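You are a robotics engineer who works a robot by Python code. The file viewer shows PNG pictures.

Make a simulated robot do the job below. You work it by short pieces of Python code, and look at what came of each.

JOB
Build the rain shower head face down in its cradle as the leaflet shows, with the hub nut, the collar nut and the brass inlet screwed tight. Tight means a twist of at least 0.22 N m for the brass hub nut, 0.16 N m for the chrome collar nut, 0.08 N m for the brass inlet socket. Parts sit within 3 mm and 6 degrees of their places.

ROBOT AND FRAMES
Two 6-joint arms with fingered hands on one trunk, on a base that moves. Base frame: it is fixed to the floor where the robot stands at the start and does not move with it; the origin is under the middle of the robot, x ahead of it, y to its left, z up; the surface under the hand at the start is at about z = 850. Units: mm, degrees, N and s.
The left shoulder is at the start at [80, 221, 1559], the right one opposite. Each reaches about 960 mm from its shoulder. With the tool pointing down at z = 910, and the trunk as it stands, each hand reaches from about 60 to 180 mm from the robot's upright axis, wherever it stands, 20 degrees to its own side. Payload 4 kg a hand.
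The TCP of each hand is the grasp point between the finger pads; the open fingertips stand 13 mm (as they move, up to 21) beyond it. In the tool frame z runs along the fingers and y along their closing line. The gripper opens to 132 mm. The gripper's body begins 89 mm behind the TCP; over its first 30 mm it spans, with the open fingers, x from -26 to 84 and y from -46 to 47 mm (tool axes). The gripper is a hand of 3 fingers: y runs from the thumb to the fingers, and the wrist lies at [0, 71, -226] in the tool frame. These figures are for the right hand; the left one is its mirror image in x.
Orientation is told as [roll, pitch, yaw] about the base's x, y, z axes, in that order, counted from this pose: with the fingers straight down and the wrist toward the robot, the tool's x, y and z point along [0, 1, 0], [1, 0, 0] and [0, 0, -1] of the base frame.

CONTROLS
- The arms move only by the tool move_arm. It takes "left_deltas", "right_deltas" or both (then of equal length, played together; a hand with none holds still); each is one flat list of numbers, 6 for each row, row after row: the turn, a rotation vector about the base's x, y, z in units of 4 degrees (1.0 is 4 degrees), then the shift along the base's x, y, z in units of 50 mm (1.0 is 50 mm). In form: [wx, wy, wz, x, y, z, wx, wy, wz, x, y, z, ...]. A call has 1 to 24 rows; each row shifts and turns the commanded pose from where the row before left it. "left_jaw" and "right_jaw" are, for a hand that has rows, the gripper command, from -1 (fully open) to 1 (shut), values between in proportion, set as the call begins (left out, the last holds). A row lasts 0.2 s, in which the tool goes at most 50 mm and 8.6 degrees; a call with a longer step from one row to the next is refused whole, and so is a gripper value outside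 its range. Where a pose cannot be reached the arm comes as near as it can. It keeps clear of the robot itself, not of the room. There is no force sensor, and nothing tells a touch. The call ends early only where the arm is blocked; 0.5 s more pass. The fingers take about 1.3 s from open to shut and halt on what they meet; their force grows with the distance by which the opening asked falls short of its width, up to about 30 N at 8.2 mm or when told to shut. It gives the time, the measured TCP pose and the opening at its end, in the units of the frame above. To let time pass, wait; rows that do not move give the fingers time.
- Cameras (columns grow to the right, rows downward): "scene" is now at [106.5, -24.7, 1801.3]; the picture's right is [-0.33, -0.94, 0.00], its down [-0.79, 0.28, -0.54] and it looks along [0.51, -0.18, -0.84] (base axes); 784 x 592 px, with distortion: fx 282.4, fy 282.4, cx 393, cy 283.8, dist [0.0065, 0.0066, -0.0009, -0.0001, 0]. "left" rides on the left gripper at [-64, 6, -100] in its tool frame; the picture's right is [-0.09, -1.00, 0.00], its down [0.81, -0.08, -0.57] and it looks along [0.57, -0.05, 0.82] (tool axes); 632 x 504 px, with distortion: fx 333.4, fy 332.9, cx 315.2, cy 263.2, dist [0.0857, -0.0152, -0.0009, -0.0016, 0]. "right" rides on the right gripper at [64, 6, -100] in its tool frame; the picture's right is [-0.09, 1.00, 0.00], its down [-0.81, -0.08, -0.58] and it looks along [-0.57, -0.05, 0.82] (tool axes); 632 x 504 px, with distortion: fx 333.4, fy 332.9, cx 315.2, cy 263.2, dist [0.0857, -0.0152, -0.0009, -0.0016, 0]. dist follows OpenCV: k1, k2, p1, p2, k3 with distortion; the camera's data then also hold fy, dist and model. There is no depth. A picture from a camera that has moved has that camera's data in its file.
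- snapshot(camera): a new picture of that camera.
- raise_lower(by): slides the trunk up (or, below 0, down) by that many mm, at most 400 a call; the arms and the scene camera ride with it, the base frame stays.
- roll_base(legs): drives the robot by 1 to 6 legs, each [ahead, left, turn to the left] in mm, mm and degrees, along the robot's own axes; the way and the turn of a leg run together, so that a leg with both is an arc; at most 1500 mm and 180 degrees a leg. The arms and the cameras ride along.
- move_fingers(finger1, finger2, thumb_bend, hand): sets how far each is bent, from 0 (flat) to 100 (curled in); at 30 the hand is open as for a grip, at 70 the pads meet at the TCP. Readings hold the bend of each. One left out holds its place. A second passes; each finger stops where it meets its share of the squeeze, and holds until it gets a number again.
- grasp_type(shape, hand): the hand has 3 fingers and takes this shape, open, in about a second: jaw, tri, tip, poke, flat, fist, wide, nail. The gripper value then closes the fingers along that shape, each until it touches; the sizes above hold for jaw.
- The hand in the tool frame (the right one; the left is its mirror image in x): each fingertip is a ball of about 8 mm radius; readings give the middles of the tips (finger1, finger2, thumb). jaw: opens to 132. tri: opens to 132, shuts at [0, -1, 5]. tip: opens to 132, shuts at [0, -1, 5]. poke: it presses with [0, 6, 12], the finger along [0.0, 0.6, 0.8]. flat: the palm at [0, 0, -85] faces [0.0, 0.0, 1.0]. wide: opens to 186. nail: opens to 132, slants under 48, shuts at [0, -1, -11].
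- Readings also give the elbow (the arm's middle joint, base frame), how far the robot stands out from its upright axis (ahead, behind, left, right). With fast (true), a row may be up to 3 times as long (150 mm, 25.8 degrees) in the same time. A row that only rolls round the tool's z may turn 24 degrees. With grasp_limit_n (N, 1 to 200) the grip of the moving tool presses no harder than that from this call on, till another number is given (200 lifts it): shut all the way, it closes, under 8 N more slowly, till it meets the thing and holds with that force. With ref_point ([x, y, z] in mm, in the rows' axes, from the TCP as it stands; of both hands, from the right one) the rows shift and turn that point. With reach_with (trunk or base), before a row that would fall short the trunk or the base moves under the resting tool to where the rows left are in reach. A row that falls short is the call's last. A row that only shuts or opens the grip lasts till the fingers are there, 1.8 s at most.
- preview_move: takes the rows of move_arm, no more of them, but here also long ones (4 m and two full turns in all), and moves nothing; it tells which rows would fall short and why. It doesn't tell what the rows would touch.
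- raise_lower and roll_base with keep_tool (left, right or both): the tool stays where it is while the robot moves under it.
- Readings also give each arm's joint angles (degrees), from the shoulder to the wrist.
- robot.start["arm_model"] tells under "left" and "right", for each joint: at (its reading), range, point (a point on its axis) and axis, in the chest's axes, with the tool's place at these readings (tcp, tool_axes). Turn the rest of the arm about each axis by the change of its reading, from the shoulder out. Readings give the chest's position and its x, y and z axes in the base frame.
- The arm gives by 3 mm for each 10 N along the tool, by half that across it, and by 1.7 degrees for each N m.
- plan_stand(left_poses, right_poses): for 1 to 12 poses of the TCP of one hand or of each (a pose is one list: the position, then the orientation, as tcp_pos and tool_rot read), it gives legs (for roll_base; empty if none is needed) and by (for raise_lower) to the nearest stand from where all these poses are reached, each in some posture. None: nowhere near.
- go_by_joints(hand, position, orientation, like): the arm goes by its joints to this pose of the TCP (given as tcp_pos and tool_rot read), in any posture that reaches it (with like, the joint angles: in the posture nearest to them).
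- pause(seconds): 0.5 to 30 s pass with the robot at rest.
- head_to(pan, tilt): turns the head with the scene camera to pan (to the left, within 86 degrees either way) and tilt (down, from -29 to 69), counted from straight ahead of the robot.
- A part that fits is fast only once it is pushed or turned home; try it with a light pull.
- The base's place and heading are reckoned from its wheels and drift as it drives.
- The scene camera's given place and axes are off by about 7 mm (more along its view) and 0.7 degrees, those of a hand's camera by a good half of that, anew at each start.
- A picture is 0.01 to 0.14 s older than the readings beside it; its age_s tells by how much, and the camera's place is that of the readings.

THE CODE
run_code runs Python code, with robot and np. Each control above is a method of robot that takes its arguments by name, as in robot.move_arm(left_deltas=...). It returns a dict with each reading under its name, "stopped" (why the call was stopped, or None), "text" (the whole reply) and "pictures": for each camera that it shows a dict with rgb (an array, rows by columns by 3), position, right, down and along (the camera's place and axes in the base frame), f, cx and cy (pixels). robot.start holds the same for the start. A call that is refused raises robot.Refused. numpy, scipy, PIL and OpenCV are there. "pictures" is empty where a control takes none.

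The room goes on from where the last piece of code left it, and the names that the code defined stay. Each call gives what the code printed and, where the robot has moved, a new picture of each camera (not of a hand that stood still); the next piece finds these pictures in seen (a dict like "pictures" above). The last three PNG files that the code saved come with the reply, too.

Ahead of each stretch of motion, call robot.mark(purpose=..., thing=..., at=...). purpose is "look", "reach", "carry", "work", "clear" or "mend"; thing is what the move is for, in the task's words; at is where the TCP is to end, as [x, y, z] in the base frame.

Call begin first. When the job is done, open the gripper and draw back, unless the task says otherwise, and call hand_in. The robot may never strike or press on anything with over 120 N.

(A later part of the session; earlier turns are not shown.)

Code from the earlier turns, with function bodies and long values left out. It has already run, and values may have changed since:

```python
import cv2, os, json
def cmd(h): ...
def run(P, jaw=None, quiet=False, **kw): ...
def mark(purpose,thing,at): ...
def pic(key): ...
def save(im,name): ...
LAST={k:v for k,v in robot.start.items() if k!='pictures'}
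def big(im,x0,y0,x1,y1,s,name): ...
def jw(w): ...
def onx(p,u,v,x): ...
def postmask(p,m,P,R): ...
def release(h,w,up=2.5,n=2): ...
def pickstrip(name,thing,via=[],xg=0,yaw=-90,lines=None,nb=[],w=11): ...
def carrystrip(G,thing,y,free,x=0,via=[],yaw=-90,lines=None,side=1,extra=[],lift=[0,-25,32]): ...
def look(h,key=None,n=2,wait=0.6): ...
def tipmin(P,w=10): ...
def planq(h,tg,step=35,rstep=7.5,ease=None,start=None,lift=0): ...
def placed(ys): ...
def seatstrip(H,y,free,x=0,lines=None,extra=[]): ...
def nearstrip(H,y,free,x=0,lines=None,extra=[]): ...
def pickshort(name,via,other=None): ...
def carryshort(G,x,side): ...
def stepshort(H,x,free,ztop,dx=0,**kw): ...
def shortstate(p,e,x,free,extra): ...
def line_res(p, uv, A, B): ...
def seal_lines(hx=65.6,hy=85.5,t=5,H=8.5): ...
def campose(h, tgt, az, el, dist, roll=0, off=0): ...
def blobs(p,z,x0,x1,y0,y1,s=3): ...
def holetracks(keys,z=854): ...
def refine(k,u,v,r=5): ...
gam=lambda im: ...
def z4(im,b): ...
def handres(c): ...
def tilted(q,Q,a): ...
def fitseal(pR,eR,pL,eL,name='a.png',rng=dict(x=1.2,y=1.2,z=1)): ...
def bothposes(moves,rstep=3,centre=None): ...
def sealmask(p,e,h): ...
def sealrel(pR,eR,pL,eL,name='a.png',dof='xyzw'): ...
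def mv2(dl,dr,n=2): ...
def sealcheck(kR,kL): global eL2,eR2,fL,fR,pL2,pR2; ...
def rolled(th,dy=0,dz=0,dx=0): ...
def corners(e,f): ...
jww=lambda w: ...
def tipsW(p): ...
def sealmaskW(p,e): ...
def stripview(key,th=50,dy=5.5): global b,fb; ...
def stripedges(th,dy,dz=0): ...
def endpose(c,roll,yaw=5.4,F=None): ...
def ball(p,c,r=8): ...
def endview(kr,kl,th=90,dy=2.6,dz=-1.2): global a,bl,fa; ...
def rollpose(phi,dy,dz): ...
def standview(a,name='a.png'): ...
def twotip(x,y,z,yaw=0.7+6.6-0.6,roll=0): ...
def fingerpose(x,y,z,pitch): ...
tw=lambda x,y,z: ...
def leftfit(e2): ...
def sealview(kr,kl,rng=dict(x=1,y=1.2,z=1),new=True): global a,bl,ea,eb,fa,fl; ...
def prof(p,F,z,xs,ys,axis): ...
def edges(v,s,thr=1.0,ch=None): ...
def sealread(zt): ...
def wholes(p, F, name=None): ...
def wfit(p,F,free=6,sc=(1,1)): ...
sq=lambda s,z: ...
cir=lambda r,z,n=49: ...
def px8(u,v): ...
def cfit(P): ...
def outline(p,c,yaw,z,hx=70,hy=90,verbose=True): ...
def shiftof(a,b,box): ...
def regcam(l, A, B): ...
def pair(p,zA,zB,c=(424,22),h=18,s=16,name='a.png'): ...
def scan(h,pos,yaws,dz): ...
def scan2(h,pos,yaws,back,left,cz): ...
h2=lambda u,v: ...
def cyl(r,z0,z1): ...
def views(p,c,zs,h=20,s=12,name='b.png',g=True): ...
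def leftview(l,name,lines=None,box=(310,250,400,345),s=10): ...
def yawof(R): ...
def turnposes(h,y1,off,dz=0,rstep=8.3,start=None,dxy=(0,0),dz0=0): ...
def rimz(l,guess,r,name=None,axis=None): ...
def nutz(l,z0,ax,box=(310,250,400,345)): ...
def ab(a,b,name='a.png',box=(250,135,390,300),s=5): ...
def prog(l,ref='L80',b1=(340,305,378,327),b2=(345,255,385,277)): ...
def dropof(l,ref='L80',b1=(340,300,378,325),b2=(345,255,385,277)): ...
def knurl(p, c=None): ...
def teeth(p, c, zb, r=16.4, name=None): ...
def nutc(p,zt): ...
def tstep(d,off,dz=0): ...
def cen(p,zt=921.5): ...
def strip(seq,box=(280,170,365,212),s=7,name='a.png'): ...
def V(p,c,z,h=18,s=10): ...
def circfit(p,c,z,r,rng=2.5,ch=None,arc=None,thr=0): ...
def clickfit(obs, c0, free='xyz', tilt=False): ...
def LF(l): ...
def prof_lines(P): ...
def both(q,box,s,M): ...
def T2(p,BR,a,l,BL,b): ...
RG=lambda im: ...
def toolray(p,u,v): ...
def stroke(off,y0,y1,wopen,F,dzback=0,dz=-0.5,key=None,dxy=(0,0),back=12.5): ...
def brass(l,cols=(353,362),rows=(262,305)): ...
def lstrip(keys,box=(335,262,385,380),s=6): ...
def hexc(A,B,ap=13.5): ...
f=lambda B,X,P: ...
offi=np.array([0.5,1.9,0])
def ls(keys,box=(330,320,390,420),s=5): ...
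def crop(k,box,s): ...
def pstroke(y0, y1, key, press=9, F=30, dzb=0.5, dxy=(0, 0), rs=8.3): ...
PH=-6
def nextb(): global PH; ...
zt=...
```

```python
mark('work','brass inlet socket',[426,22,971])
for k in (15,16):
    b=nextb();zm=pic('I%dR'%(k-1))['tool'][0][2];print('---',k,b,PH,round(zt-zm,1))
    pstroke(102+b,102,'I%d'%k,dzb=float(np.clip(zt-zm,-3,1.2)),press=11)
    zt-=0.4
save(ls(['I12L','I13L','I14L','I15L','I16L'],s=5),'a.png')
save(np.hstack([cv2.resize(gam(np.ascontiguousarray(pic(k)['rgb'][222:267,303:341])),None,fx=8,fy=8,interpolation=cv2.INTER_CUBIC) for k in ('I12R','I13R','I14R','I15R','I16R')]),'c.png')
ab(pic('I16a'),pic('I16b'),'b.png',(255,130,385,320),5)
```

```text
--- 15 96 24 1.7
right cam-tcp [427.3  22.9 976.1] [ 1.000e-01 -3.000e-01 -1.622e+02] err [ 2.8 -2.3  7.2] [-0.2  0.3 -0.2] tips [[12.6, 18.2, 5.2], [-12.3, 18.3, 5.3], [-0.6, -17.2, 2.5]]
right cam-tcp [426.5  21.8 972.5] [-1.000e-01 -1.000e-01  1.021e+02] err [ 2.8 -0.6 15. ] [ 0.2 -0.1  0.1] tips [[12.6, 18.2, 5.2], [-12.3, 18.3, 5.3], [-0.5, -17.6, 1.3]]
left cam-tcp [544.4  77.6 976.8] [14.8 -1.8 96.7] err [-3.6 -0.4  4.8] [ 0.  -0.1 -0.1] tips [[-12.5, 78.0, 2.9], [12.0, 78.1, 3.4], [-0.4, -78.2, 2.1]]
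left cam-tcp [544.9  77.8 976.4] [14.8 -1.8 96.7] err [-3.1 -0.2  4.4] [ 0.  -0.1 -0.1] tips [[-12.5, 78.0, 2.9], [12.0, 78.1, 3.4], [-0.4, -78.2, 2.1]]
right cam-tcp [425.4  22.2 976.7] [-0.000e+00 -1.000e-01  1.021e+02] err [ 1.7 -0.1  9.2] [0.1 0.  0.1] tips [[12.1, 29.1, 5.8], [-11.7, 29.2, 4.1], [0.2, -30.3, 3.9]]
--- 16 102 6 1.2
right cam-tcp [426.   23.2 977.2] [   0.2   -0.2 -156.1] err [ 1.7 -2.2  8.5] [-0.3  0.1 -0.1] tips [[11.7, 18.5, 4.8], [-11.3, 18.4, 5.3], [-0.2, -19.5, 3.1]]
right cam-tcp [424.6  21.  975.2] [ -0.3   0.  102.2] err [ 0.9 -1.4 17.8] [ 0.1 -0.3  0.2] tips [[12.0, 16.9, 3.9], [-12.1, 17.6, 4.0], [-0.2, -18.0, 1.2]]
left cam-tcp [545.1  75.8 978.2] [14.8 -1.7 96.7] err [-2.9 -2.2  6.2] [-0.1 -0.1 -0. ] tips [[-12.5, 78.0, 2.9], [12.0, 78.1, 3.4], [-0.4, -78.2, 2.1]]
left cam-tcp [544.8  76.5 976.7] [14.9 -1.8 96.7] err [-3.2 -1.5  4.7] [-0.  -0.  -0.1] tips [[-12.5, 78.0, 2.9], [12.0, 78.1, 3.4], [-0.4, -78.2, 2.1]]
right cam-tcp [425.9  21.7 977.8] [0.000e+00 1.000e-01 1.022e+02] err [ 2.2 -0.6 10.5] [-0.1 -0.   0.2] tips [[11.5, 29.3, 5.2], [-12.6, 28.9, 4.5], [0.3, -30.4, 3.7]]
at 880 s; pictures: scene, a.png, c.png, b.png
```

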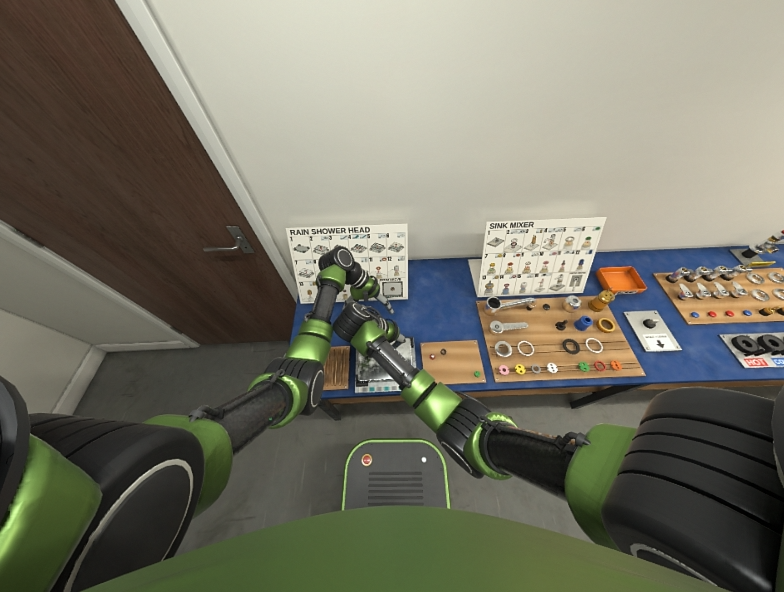

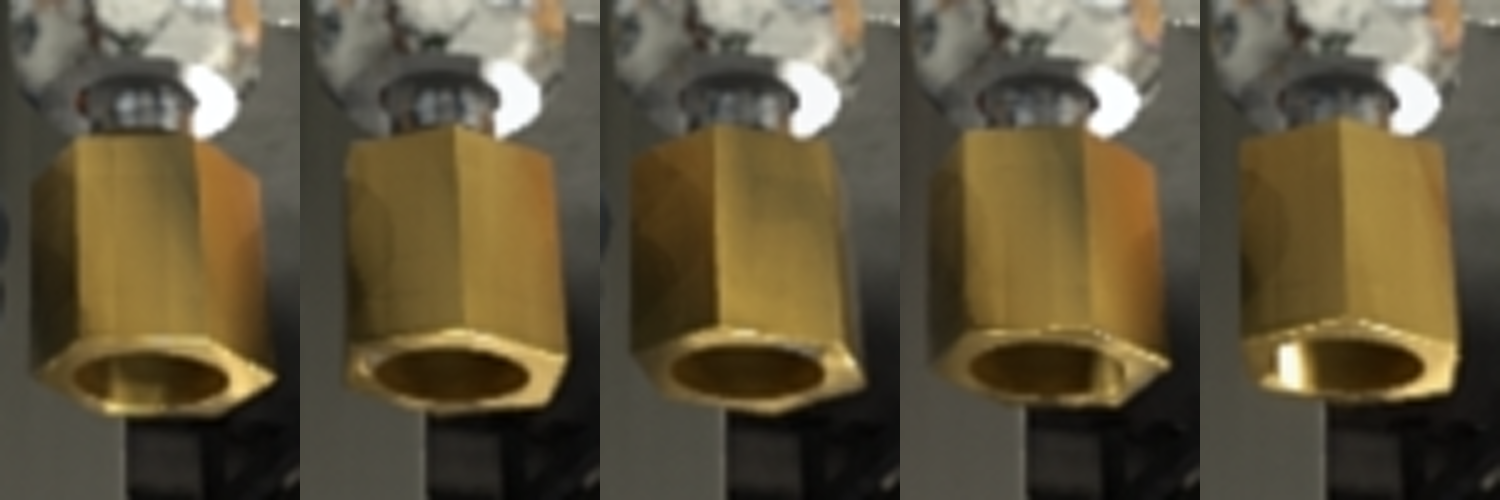

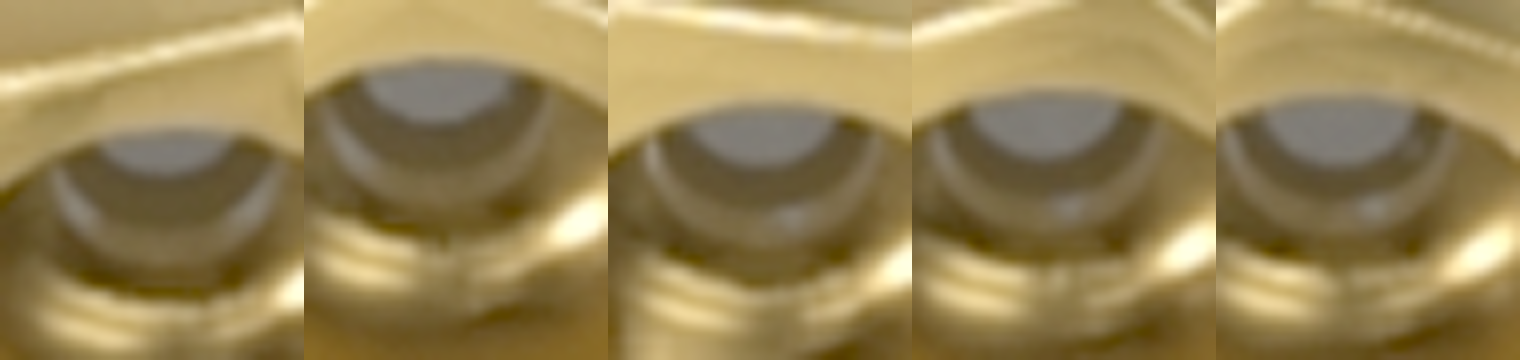

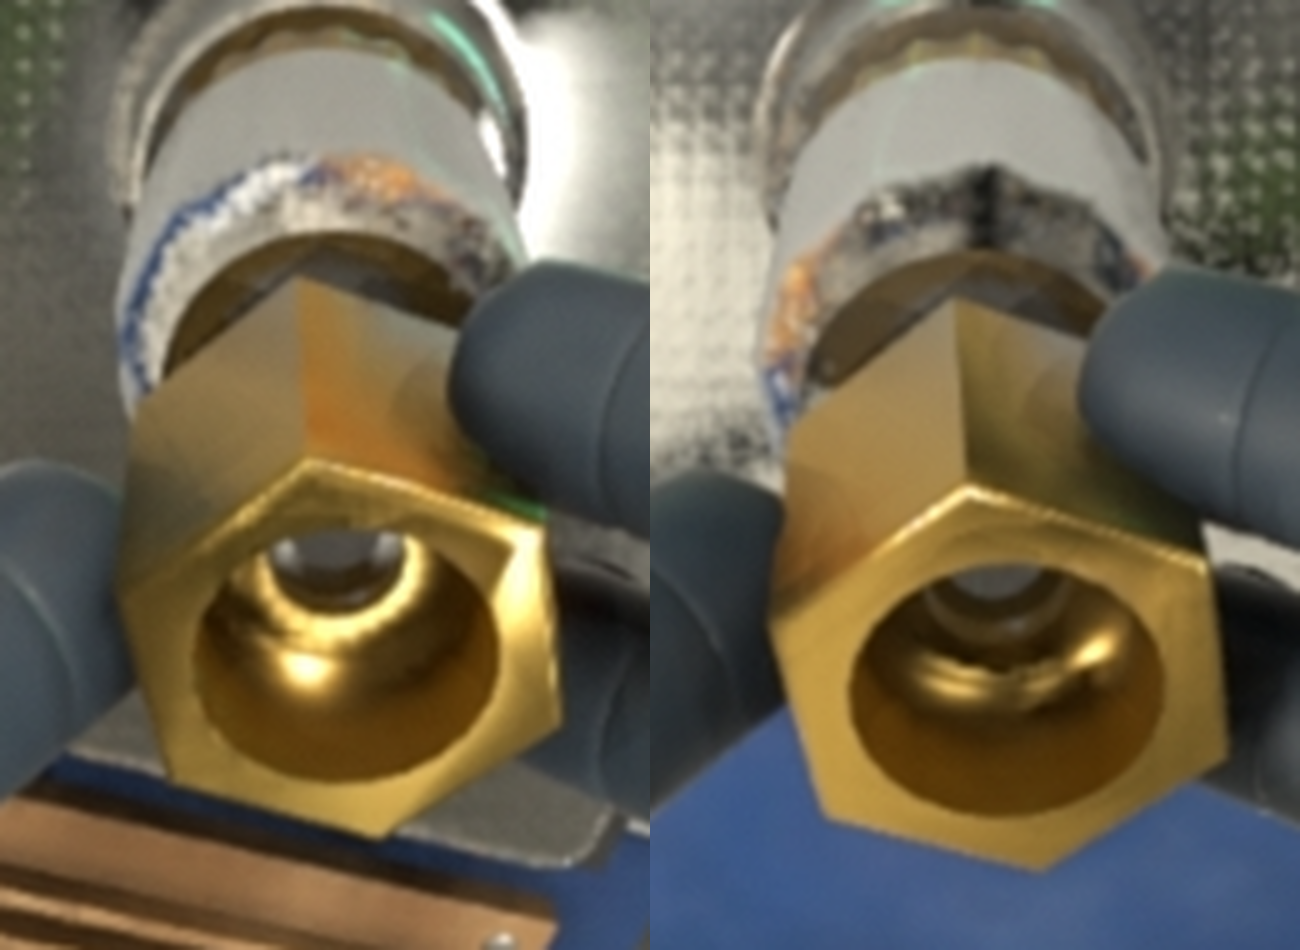

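```python
mark('work','brass inlet socket',[426,22,971])
for k in (17,18):
    b=nextb();zm=pic('I%dR'%(k-1))['tool'][0][2];print('---',k,b,PH,round(zt-zm,1))
    pstroke(102+b,102,'I%d'%k,dzb=float(np.clip(zt-zm,-3,1.2)),press=12)
    zt-=0.4
save(ls(['I14L','I15L','I16L','I17L','I18L'],s=5),'a.png')
save(np.hstack([cv2.resize(gam(np.ascontiguousarray(pic(k)['rgb'][222:267,303:341])),None,fx=8,fy=8,interpolation=cv2.INTER_CUBIC) for k in ('I14R','I15R','I16R','I17R','I18R')]),'c.png')
save(np.vstack([np.hstack([crop(k,(255,150,385,320),4) for k in r]) for r in (('I17a','I17b'),('I18a','I18b'))]),'b.png')
```

```text
--- 17 102 -12 -0.3
right cam-tcp [428.1  24.3 975.9] [-1.000e-01 -3.000e-01 -1.561e+02] err [ 3.7 -1.1  8.8] [-0.1  0.3 -0.1] tips [[11.5, 18.5, 4.8], [-11.5, 18.6, 4.8], [0.4, -19.6, 2.9]]
right cam-tcp [426.6  22.3 971.6] [ -0.6  -0.3 101.9] err [ 2.9 -0.1 17. ] [ 0.4 -0.5 -0.1] tips [[12.4, 18.8, 4.2], [-11.4, 16.9, 4.3], [0.2, -16.9, 1.9]]
left cam-tcp [543.2  77.  978. ] [14.8 -1.8 96.7] err [-4.8 -1.   6. ] [ 0.  -0.1 -0.1] tips [[-12.5, 78.0, 2.9], [12.0, 78.1, 3.4], [-0.4, -78.2, 2.1]]
left cam-tcp [544.7  76.3 978.1] [14.7 -1.8 96.8] err [-3.3 -1.7  6.1] [ 0.  -0.2 -0. ] tips [[-12.5, 78.0, 2.9], [12.0, 78.1, 3.4], [-0.4, -78.2, 2.1]]
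right cam-tcp [426.7  22.9 975.6] [-1.000e-01 -2.000e-01  1.019e+02] err [ 3.   0.6 10. ] [ 0.2 -0.1 -0.1] tips [[12.3, 28.6, 4.8], [-11.6, 28.4, 5.7], [0.1, -30.0, 4.0]]
--- 18 96 24 1.5
right cam-tcp [426.2  23.5 976.4] [   0.    -0.2 -162.2] err [ 1.8 -1.7  9.5] [-0.1  0.1 -0.2] tips [[12.0, 17.6, 4.4], [-12.0, 17.2, 5.1], [0.4, -17.9, 1.8]]
right cam-tcp [426.   21.6 974.1] [ -0.2  -0.2 102.5] err [ 2.3 -0.8 19.7] [ 0.3 -0.1  0.5] tips [[12.2, 18.5, 4.2], [-12.3, 17.1, 3.4], [0.4, -17.9, 1.8]]
left cam-tcp [544.5  76.8 978.7] [14.8 -1.8 96.6] err [-3.5 -1.2  6.7] [-0.  -0.1 -0.2] tips [[-12.5, 78.0, 2.9], [12.0, 78.1, 3.4], [-0.4, -78.2, 2.1]]
left cam-tcp [544.9  77.7 978.5] [14.7 -1.8 96.8] err [-3.1 -0.3  6.5] [-0.  -0.2  0. ] tips [[-12.5, 78.0, 2.9], [12.0, 78.1, 3.4], [-0.4, -78.2, 2.1]]
right cam-tcp [425.4  21.1 975.4] [ -0.2  -0.2 101.9] err [ 1.7 -1.3 10. ] [ 0.3 -0.1 -0.1] tips [[11.8, 28.0, 5.4], [-11.9, 28.3, 4.9], [0.5, -30.4, 4.4]]
at 902 s; pictures: scene, a.png, c.png, b.png
```

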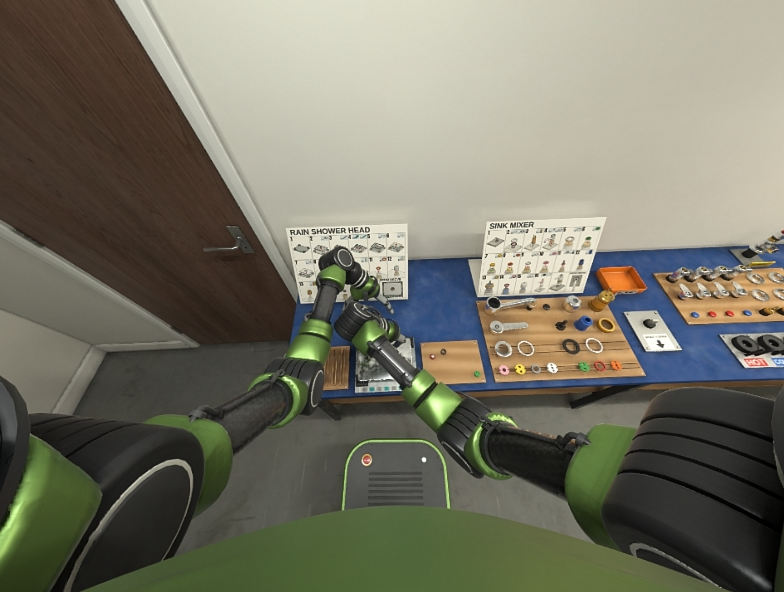

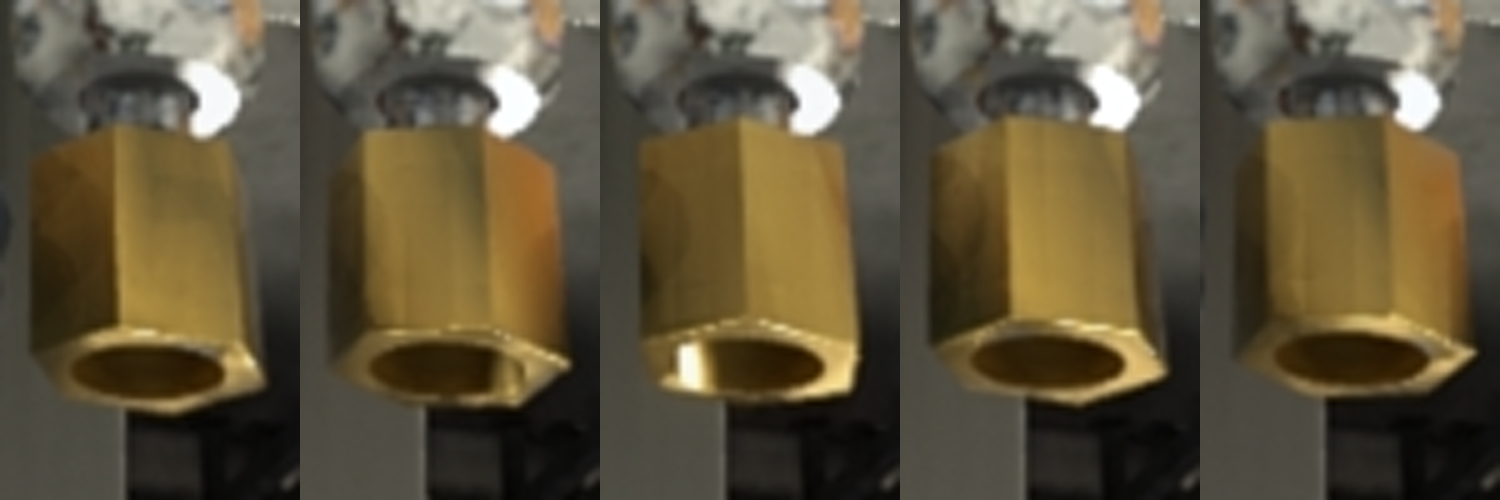

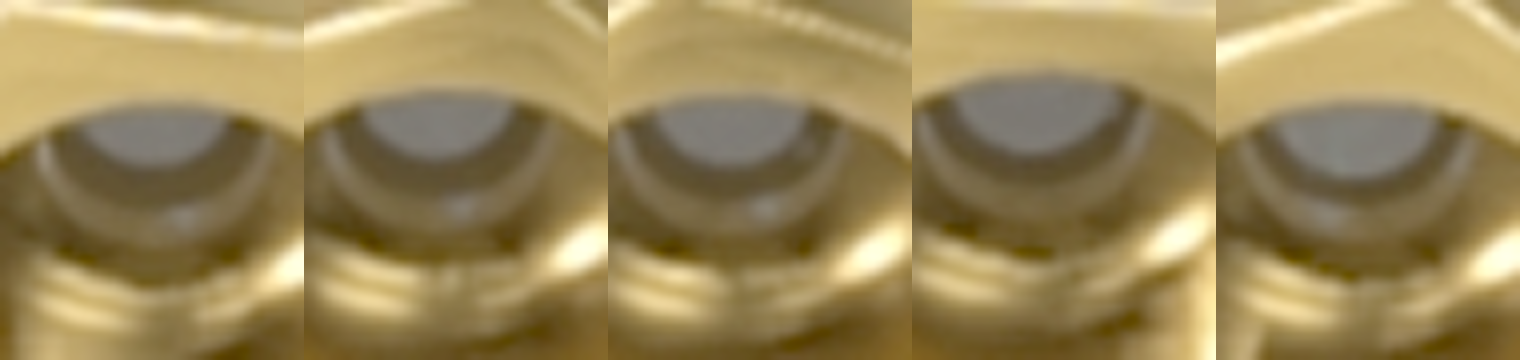

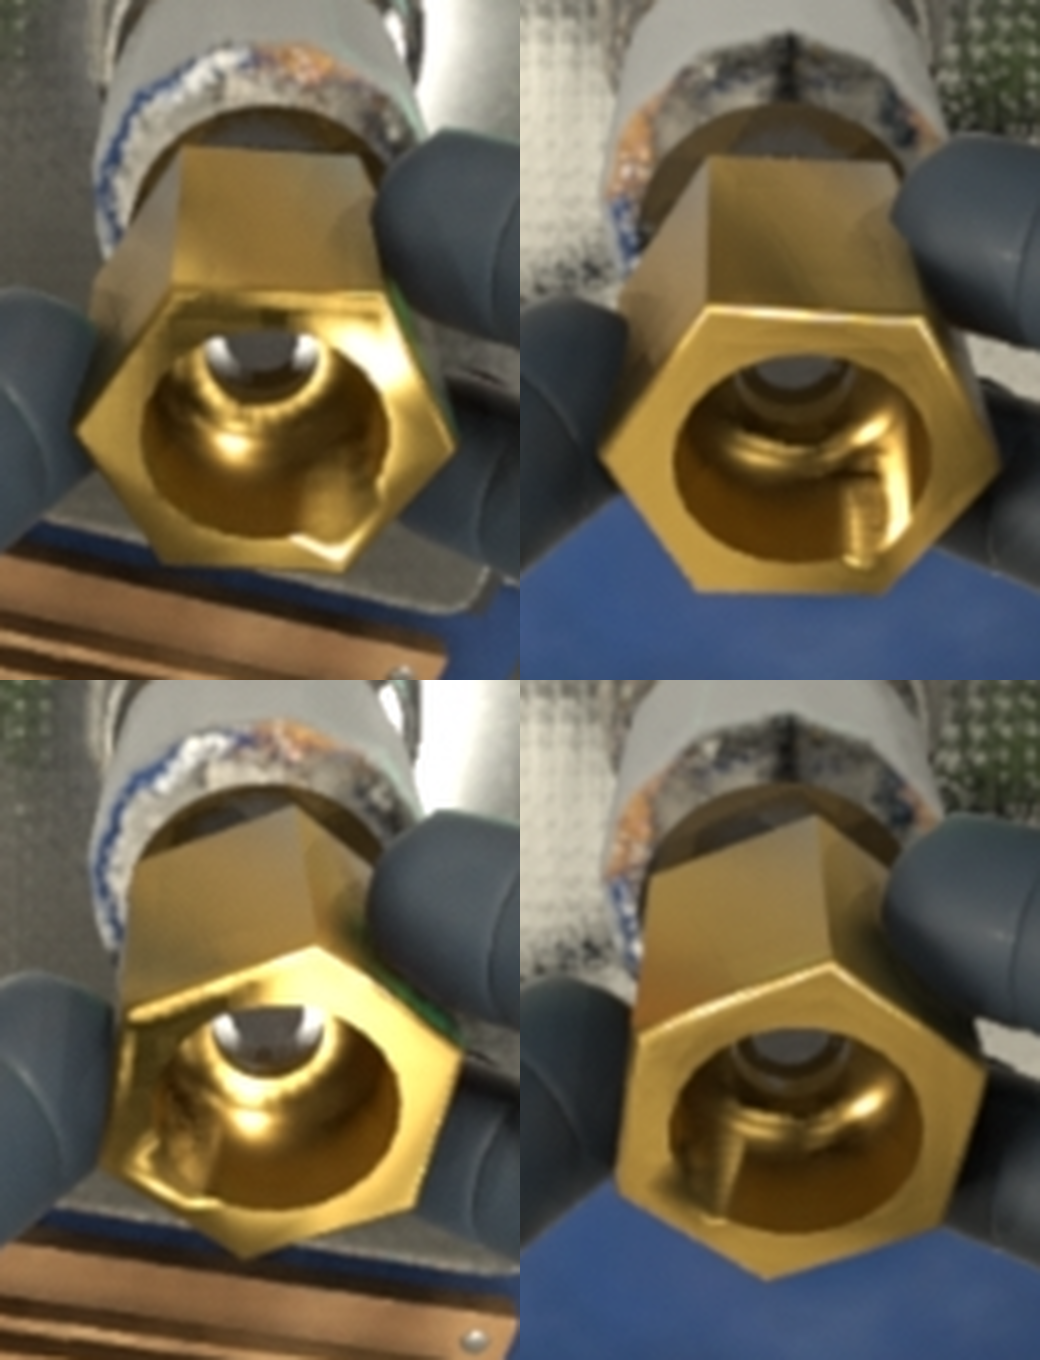

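```python
mark('work','brass inlet socket',[426,22,970])
P=turnposes('right',186,offi,dz=1.0,rstep=8.3);run({'right':P},quiet=True)
pc,Rc=cmd('right')
run({'right':[(pc,Rc)]},{'right':1},quiet=True,grasp_limit_n=30)
a=look('right','I19a',n=1,wait=0)
run({'right':[(pc+[0,0,-5],Rc),(pc+[0,0,-10],Rc),(pc+[0,0,-14],Rc)]})
look('right','I19p',n=2,wait=0)
for i,y in enumerate((162,138,114)):
    run({'right':turnposes('right',y,offi,dz=0,rstep=6)})
    look('right','I19b%d'%i,n=2,wait=0)
l=look('left','I19l',n=2,wait=0)
save(np.vstack([np.hstack([crop(k,(255,150,385,320),3.5) for k in r]) for r in (('I19a','I19p','I19b0'),('I19b1','I19b2','I18b'))]),'b.png')
save(ls(['I17l','I18l','I19l'],s=6),'a.png')
```

```text
right cam-tcp [428.   22.3 978.1] [  -0.2   -0.4 -174.1] err [ 3.4 -2.5 11.7] [ 0.2  0.4 -0.1] tips [[12.1, 19.8, 3.9], [-12.5, 19.0, 4.7], [-1.0, -16.6, 2.5]]
right t 906.8 tcp [427.   25.7 974.2] rpy [  -0.3    0.  -174. ] err [ 2.4  0.9 21.8] [ 0.3  0.  -0. ] w 25.4 bend [64.0, 64.0, 63.0] stop None
right cam-tcp [428.   25.5 972.5] [  -0.4   -0.  -174.2] err [ 3.4  0.7 20.1] [ 0.4  0.1 -0.2] tips [[11.8, 18.7, 4.3], [-11.7, 17.4, 3.4], [-1.3, -17.3, 1.4]]
right t 908.0 tcp [427.5  24.9 973.8] rpy [-3.000e-01  1.000e-01  1.624e+02] err [ 2.7  0.9 21.4] [ 0.3 -0.2  0.4] w 26.0 bend [64.0, 64.0, 63.0] stop None
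right cam-tcp [428.5  24.  973. ] [ -0.2   0.2 162.4] err [ 3.7 -0.  20.6] [ 0.2 -0.2  0.4] tips [[11.8, 18.7, 4.3], [-11.7, 17.4, 3.4], [-1.3, -17.3, 1.4]]
right t 909.4 tcp [427.5  22.3 973.7] rpy [ -0.2  -0.3 138.2] err [ 2.9 -1.  21.3] [0.3 0.1 0.2] w 26.0 bend [64.0, 64.0, 63.0] stop None
right cam-tcp [427.4  22.6 973.2] [ -0.3  -0.2 138.2] err [ 2.8 -0.7 20.8] [ 0.4 -0.1  0.2] tips [[11.8, 18.7, 4.3], [-11.7, 17.4, 3.4], [-1.3, -17.3, 1.4]]
right t 910.6 tcp [426.7  22.5 972.8] rpy [ -0.4  -0.4 114.3] err [ 2.6 -0.1 20.4] [ 0.5 -0.2  0.3] w 26.1 bend [64.0, 65.0, 63.0] stop None
right cam-tcp [426.7  21.7 972.6] [ -0.5  -0.3 114.2] err [ 2.7 -0.9 20.2] [ 0.4 -0.3  0.2] tips [[11.8, 18.7, 4.3], [-11.7, 17.4, 3.4], [-1.3, -17.3, 1.4]]
left cam-tcp [544.6  77.6 978.5] [14.8 -1.9 96.7] err [-3.4 -0.4  6.5] [ 0.1 -0.1 -0.1] tips [[-12.5, 78.0, 2.9], [12.0, 78.1, 3.4], [-0.4, -78.2, 2.1]]
at 911 s; pictures: scene, right, b.png, a.png
```

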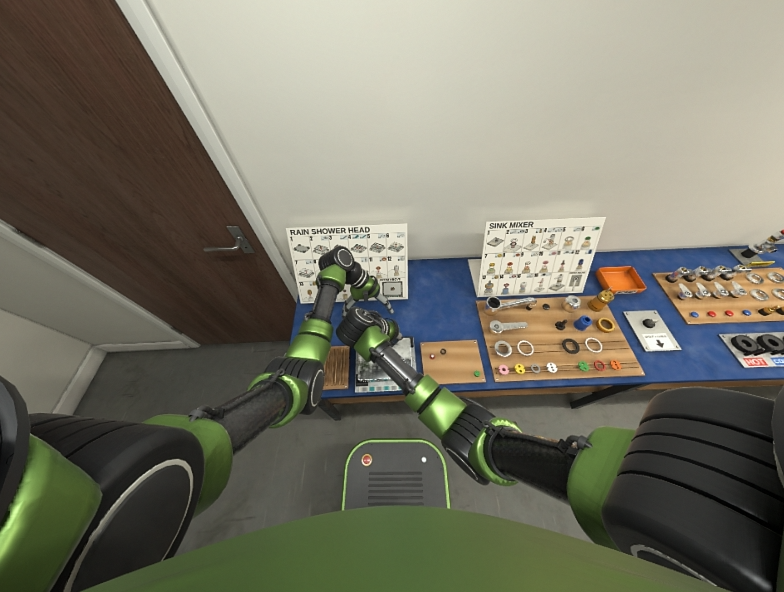

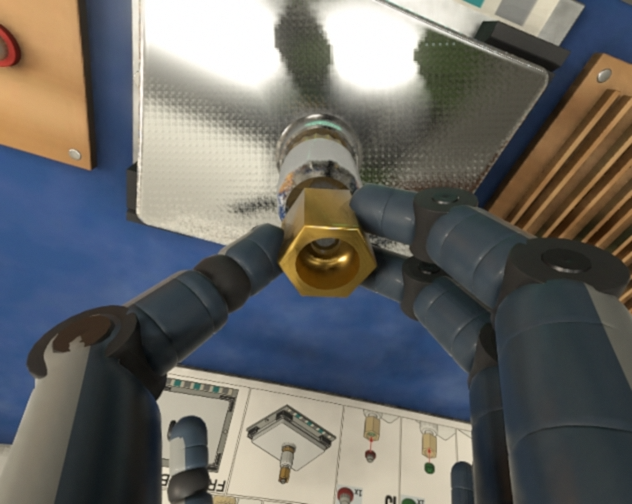

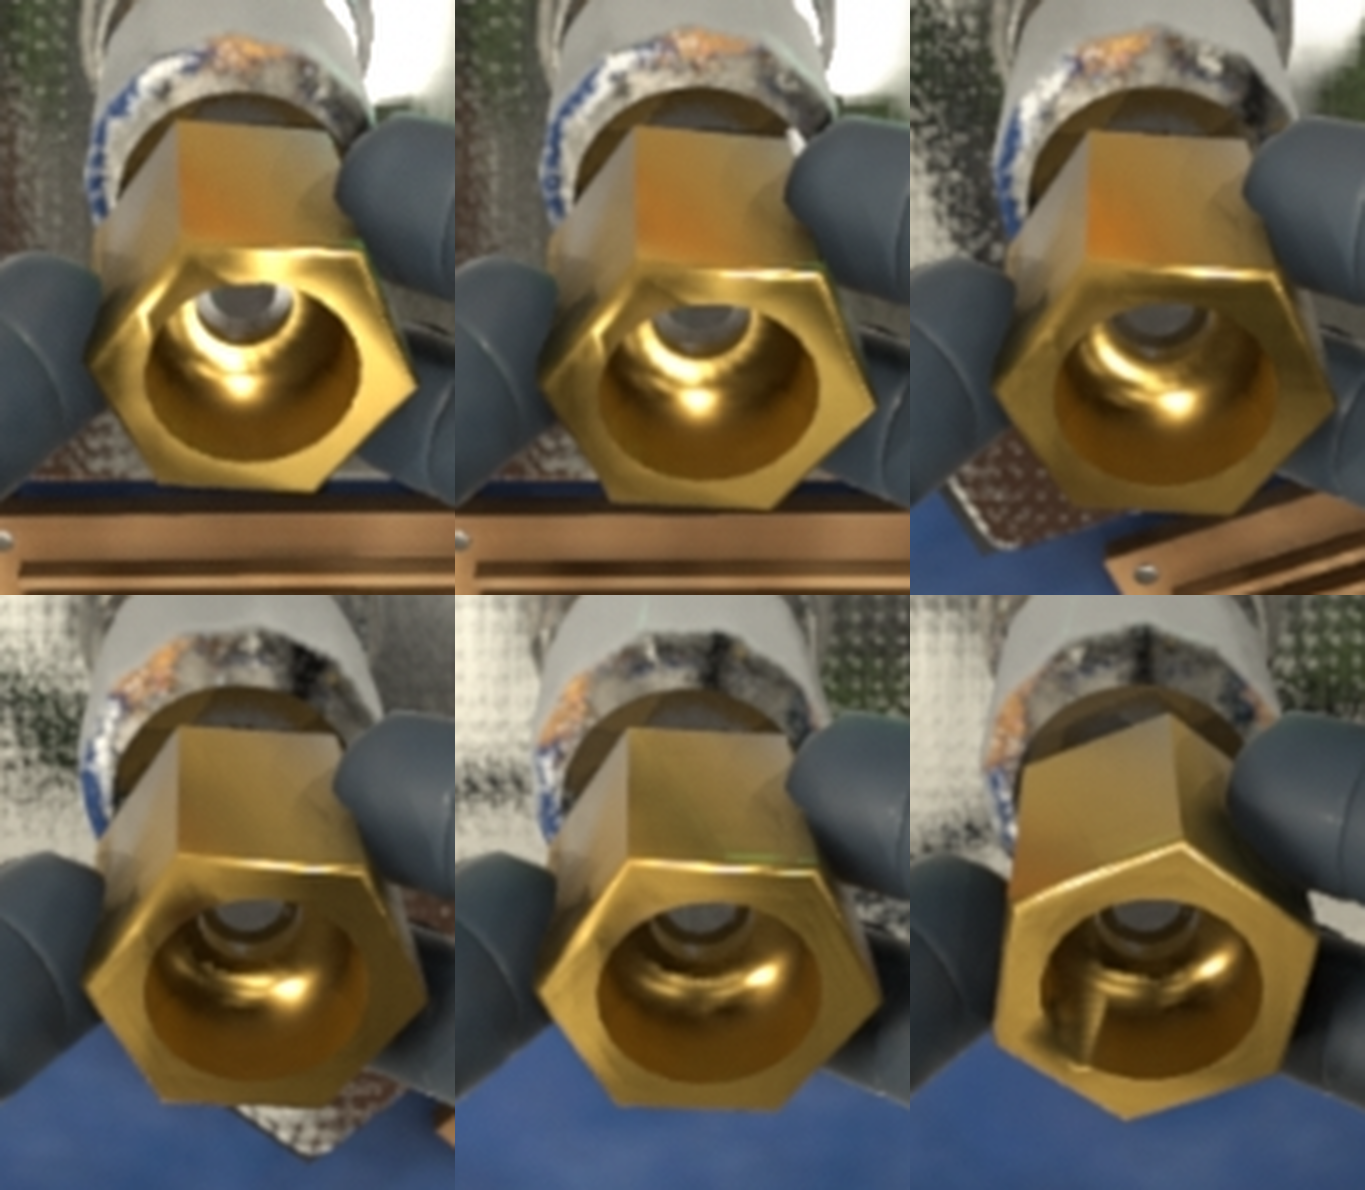

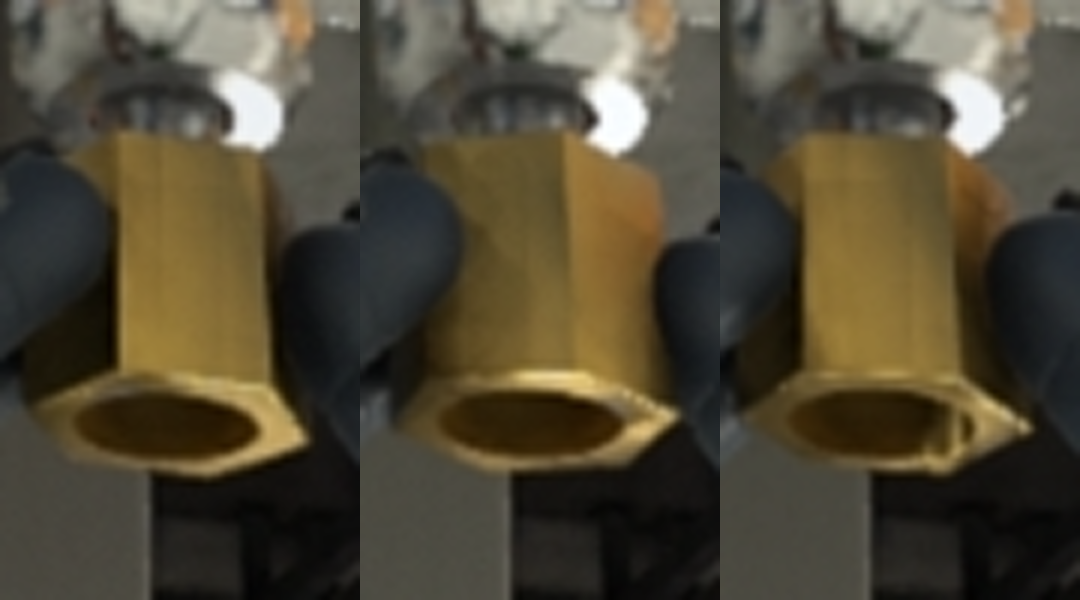

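```python
mark('work','brass inlet socket',[426,22,970])
pc,Rc=cmd('right')
P=[(pc+[0,0,-4],Rc)];P+=turnposes('right',108,offi,rstep=3,start=P[-1]);run({'right':P})
look('right','I19b3',n=2,wait=0)
run({'right':turnposes('right',101,offi,rstep=3.5)})
look('right','I19b4',n=2,wait=0);l=look('left','I19m',n=2,wait=0)
save(np.hstack([cv2.resize(gam(np.ascontiguousarray(pic(k)['rgb'][228:273,303:345])),None,fx=7,fy=7,interpolation=cv2.INTER_CUBIC) for k in ('I16b','I17b','I18b','I19b2','I19b4')]),'c.png')
save(ls(['I17l','I18l','I19l','I19m'],s=6),'a.png')
```

```text
right t 911.7 tcp [427.6  23.1 968.5] rpy [ -0.5  -0.7 108.5] err [ 3.7  0.6 20.1] [ 0.8 -0.3  0.5] w 26.3 bend [63.0, 66.0, 63.0] stop None
right cam-tcp [427.5  22.5 968. ] [ -0.5  -0.5 108.3] err [ 3.6 -0.  19.5] [ 0.6 -0.3  0.3] tips [[12.4, 20.4, 4.4], [-12.0, 16.1, 3.7], [-1.3, -17.3, 1.4]]
right t 912.4 tcp [427.2  22.9 968.6] rpy [ -0.4  -0.2 101.6] err [ 3.6  0.5 20.2] [ 0.3 -0.4  0.6] w 26.3 bend [63.0, 66.0, 63.0] stop None
right cam-tcp [427.1  21.8 967.7] [ -0.3  -0.2 101.6] err [ 3.4 -0.6 19.3] [ 0.2 -0.2  0.6] tips [[12.4, 20.4, 4.4], [-12.2, 16.0, 3.2], [-1.3, -17.3, 1.4]]
left cam-tcp [544.8  77.3 978.6] [14.8 -1.9 96.7] err [-3.2 -0.7  6.6] [ 0.1 -0.1 -0.1] tips [[-12.5, 78.0, 2.9], [12.0, 78.1, 3.4], [-0.4, -78.2, 2.1]]
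at 912 s; pictures: scene, right, c.png, a.png
```

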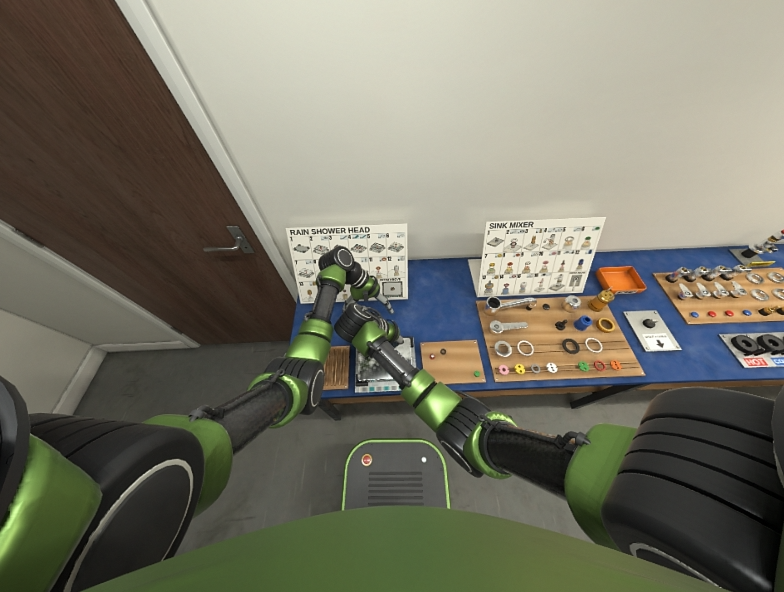

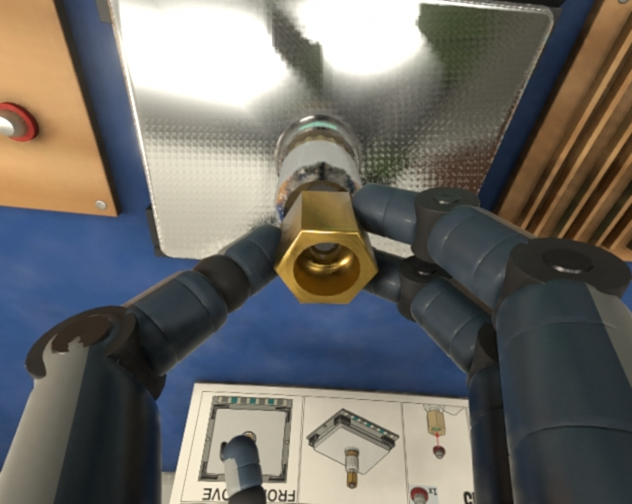

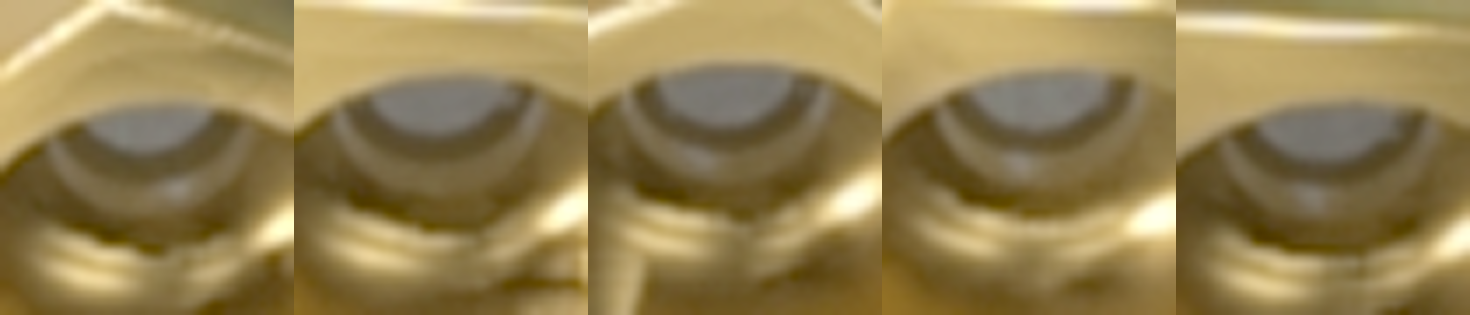

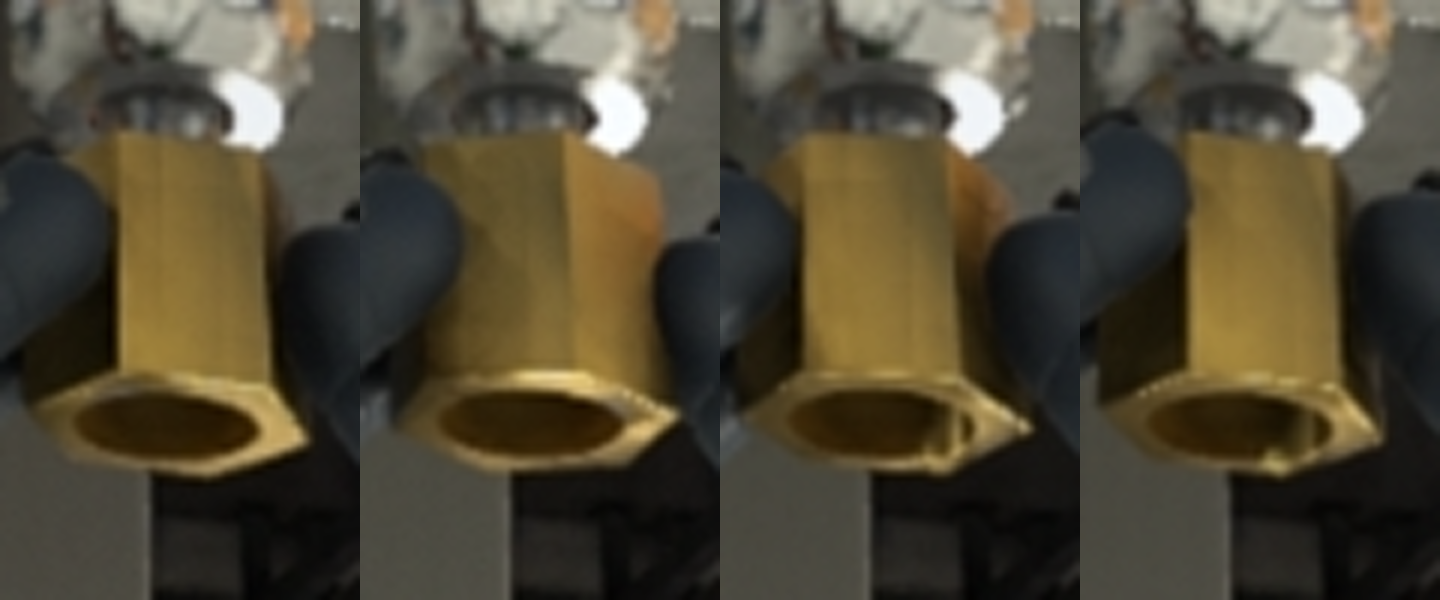

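```python
mark('work','brass inlet socket',[426,22,978])
pc,Rc=cmd('right')
run({'right':[(pc+[-0.3,0,5],Rc),(pc+[-0.6,0,10],Rc)]})
p=look('right','R140',n=2,wait=0.5);l=look('left','L118',n=3,wait=0)
big(l['rgb'],325,255,395,410,7,'a.png');big(p['rgb'],255,110,385,320,5,'b.png')
```

```text
right t 913.0 tcp [427.6  20.1 970.2] rpy [ 1.00e-01 -4.00e-01  1.01e+02] err [ 4.6 -2.2 11.8] [0.4 0.2 0. ] w 25.5 bend [63.0, 65.0, 63.0] stop None
right cam-tcp [426.8  20.9 971.2] [ 1.000e-01 -3.000e-01  1.009e+02] err [ 3.8 -1.4 12.8] [ 0.3  0.2 -0.1] tips [[11.9, 20.8, 5.3], [-12.3, 17.0, 4.9], [0.5, -16.0, 2.2]]
left cam-tcp [545.7  78.  978.8] [14.7 -1.8 96.7] err [-2.3 -0.   6.8] [-0.  -0.1 -0. ] tips [[-12.5, 78.0, 2.9], [12.0, 78.1, 3.4], [-0.4, -78.2, 2.1]]
at 914 s; pictures: scene, a.png, b.png
```

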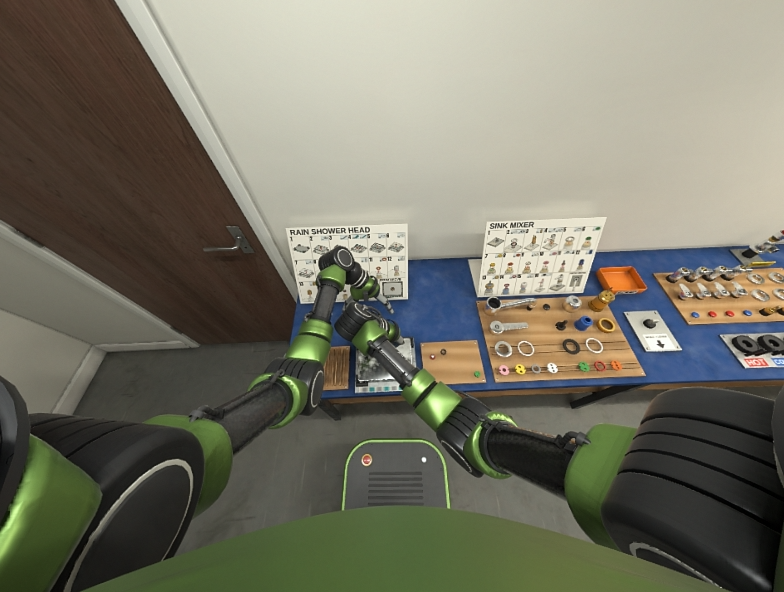

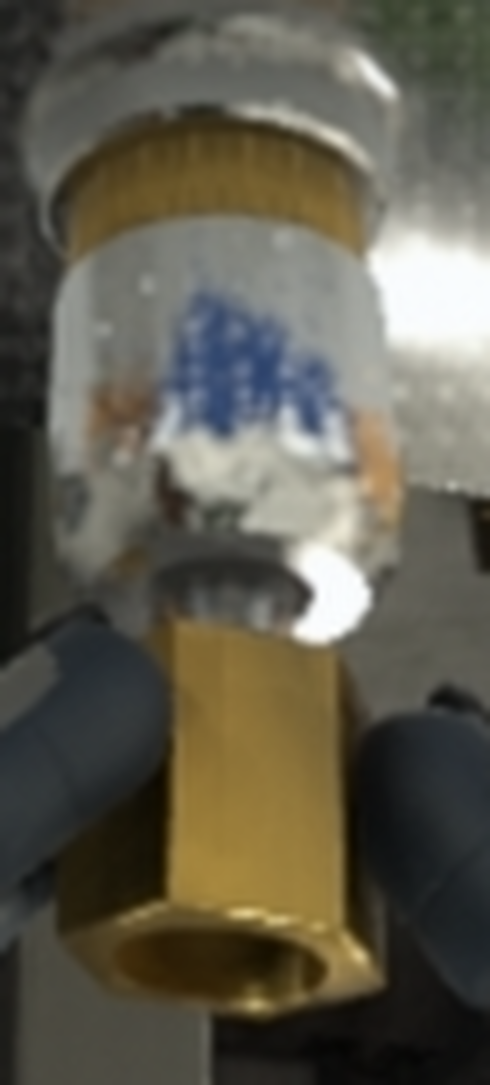

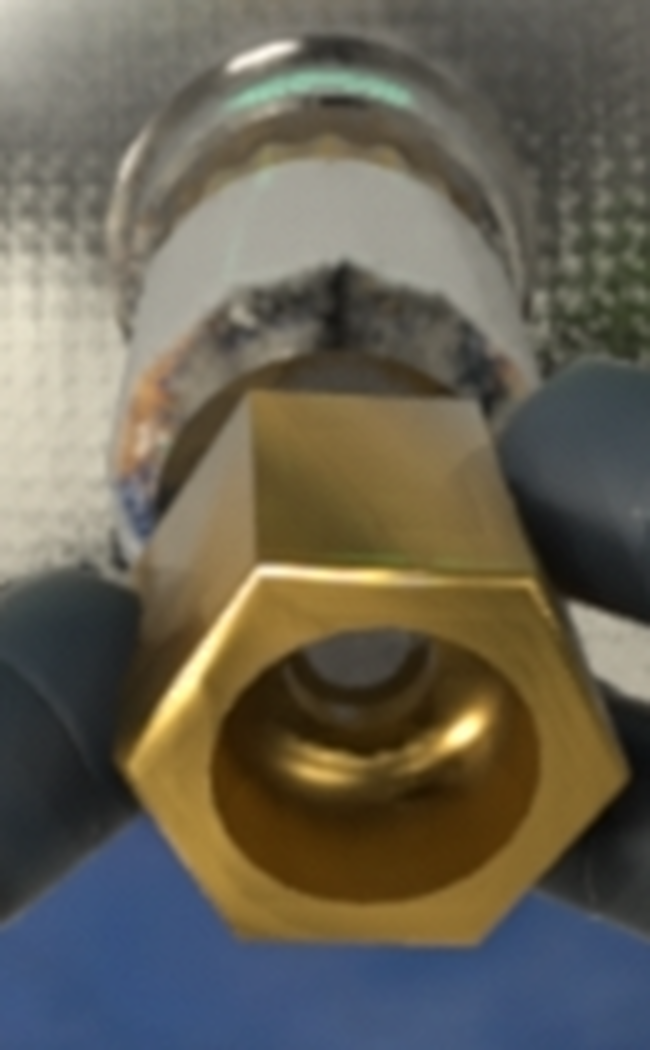

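```python
p=pic('R140');l=LF(pic('L118'))
X,r=T2(p,(255,110,5),(377,763),l,(325,255,7),(221,965));print('inlet top',X,r)
c,_,r=clickfit([(p,(255,110,5),[(163,490),(200,410),(270,362),(340,350),(420,368),(480,415)],14.3,0),(l,(325,255,7),[(140,555),(230,535),(310,547),(370,592),(330,638)],14.3,0)],(425,23,947));print('collar',c,r)
```

```text
inlet top [424.05335333  25.44772548 983.75430355] [[-0.0, 0.0], [-0.0, -0.0]]
collar [426.03  24.22 948.84] [-0.8  0.2  0.5  0.2 -0.2 -0.9 -1.  -0.3 -0.2 -0.3 -1.6]
at 914 s; pictures: none, as the robot has not moved
```

```python
mark('work','brass inlet socket',[427,20,971])
pc,Rc=cmd('right')
run({'right':[(pc+[0.8,-1.2,0],Rc)]},quiet=True)
pc,Rc=cmd('right')
mark('clear','brass inlet socket',[427,20,1020])
run({'right':[(pc,Rc)]},{'right':jw(42)},quiet=True)
p=look('right','R141',n=2,wait=0.5);l=look('left','L119',n=3,wait=0)
big(l['rgb'],325,255,395,410,7,'a.png');big(p['rgb'],255,110,385,320,5,'b.png')
```

```text
right cam-tcp [426.7  20.4 970.7] [  0.2  -0.3 101. ] err [ 2.8 -0.8 12.3] [ 0.2  0.2 -0. ] tips [[11.5, 28.9, 5.5], [-11.8, 28.7, 5.5], [-0.1, -30.2, 4.1]]
left cam-tcp [545.5  77.9 978.6] [14.7 -1.8 96.7] err [-2.5 -0.1  6.6] [-0.  -0.2 -0. ] tips [[-12.5, 78.0, 2.9], [12.0, 78.1, 3.4], [-0.4, -78.2, 2.1]]
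at 916 s; pictures: scene, right, a.png, b.png
```

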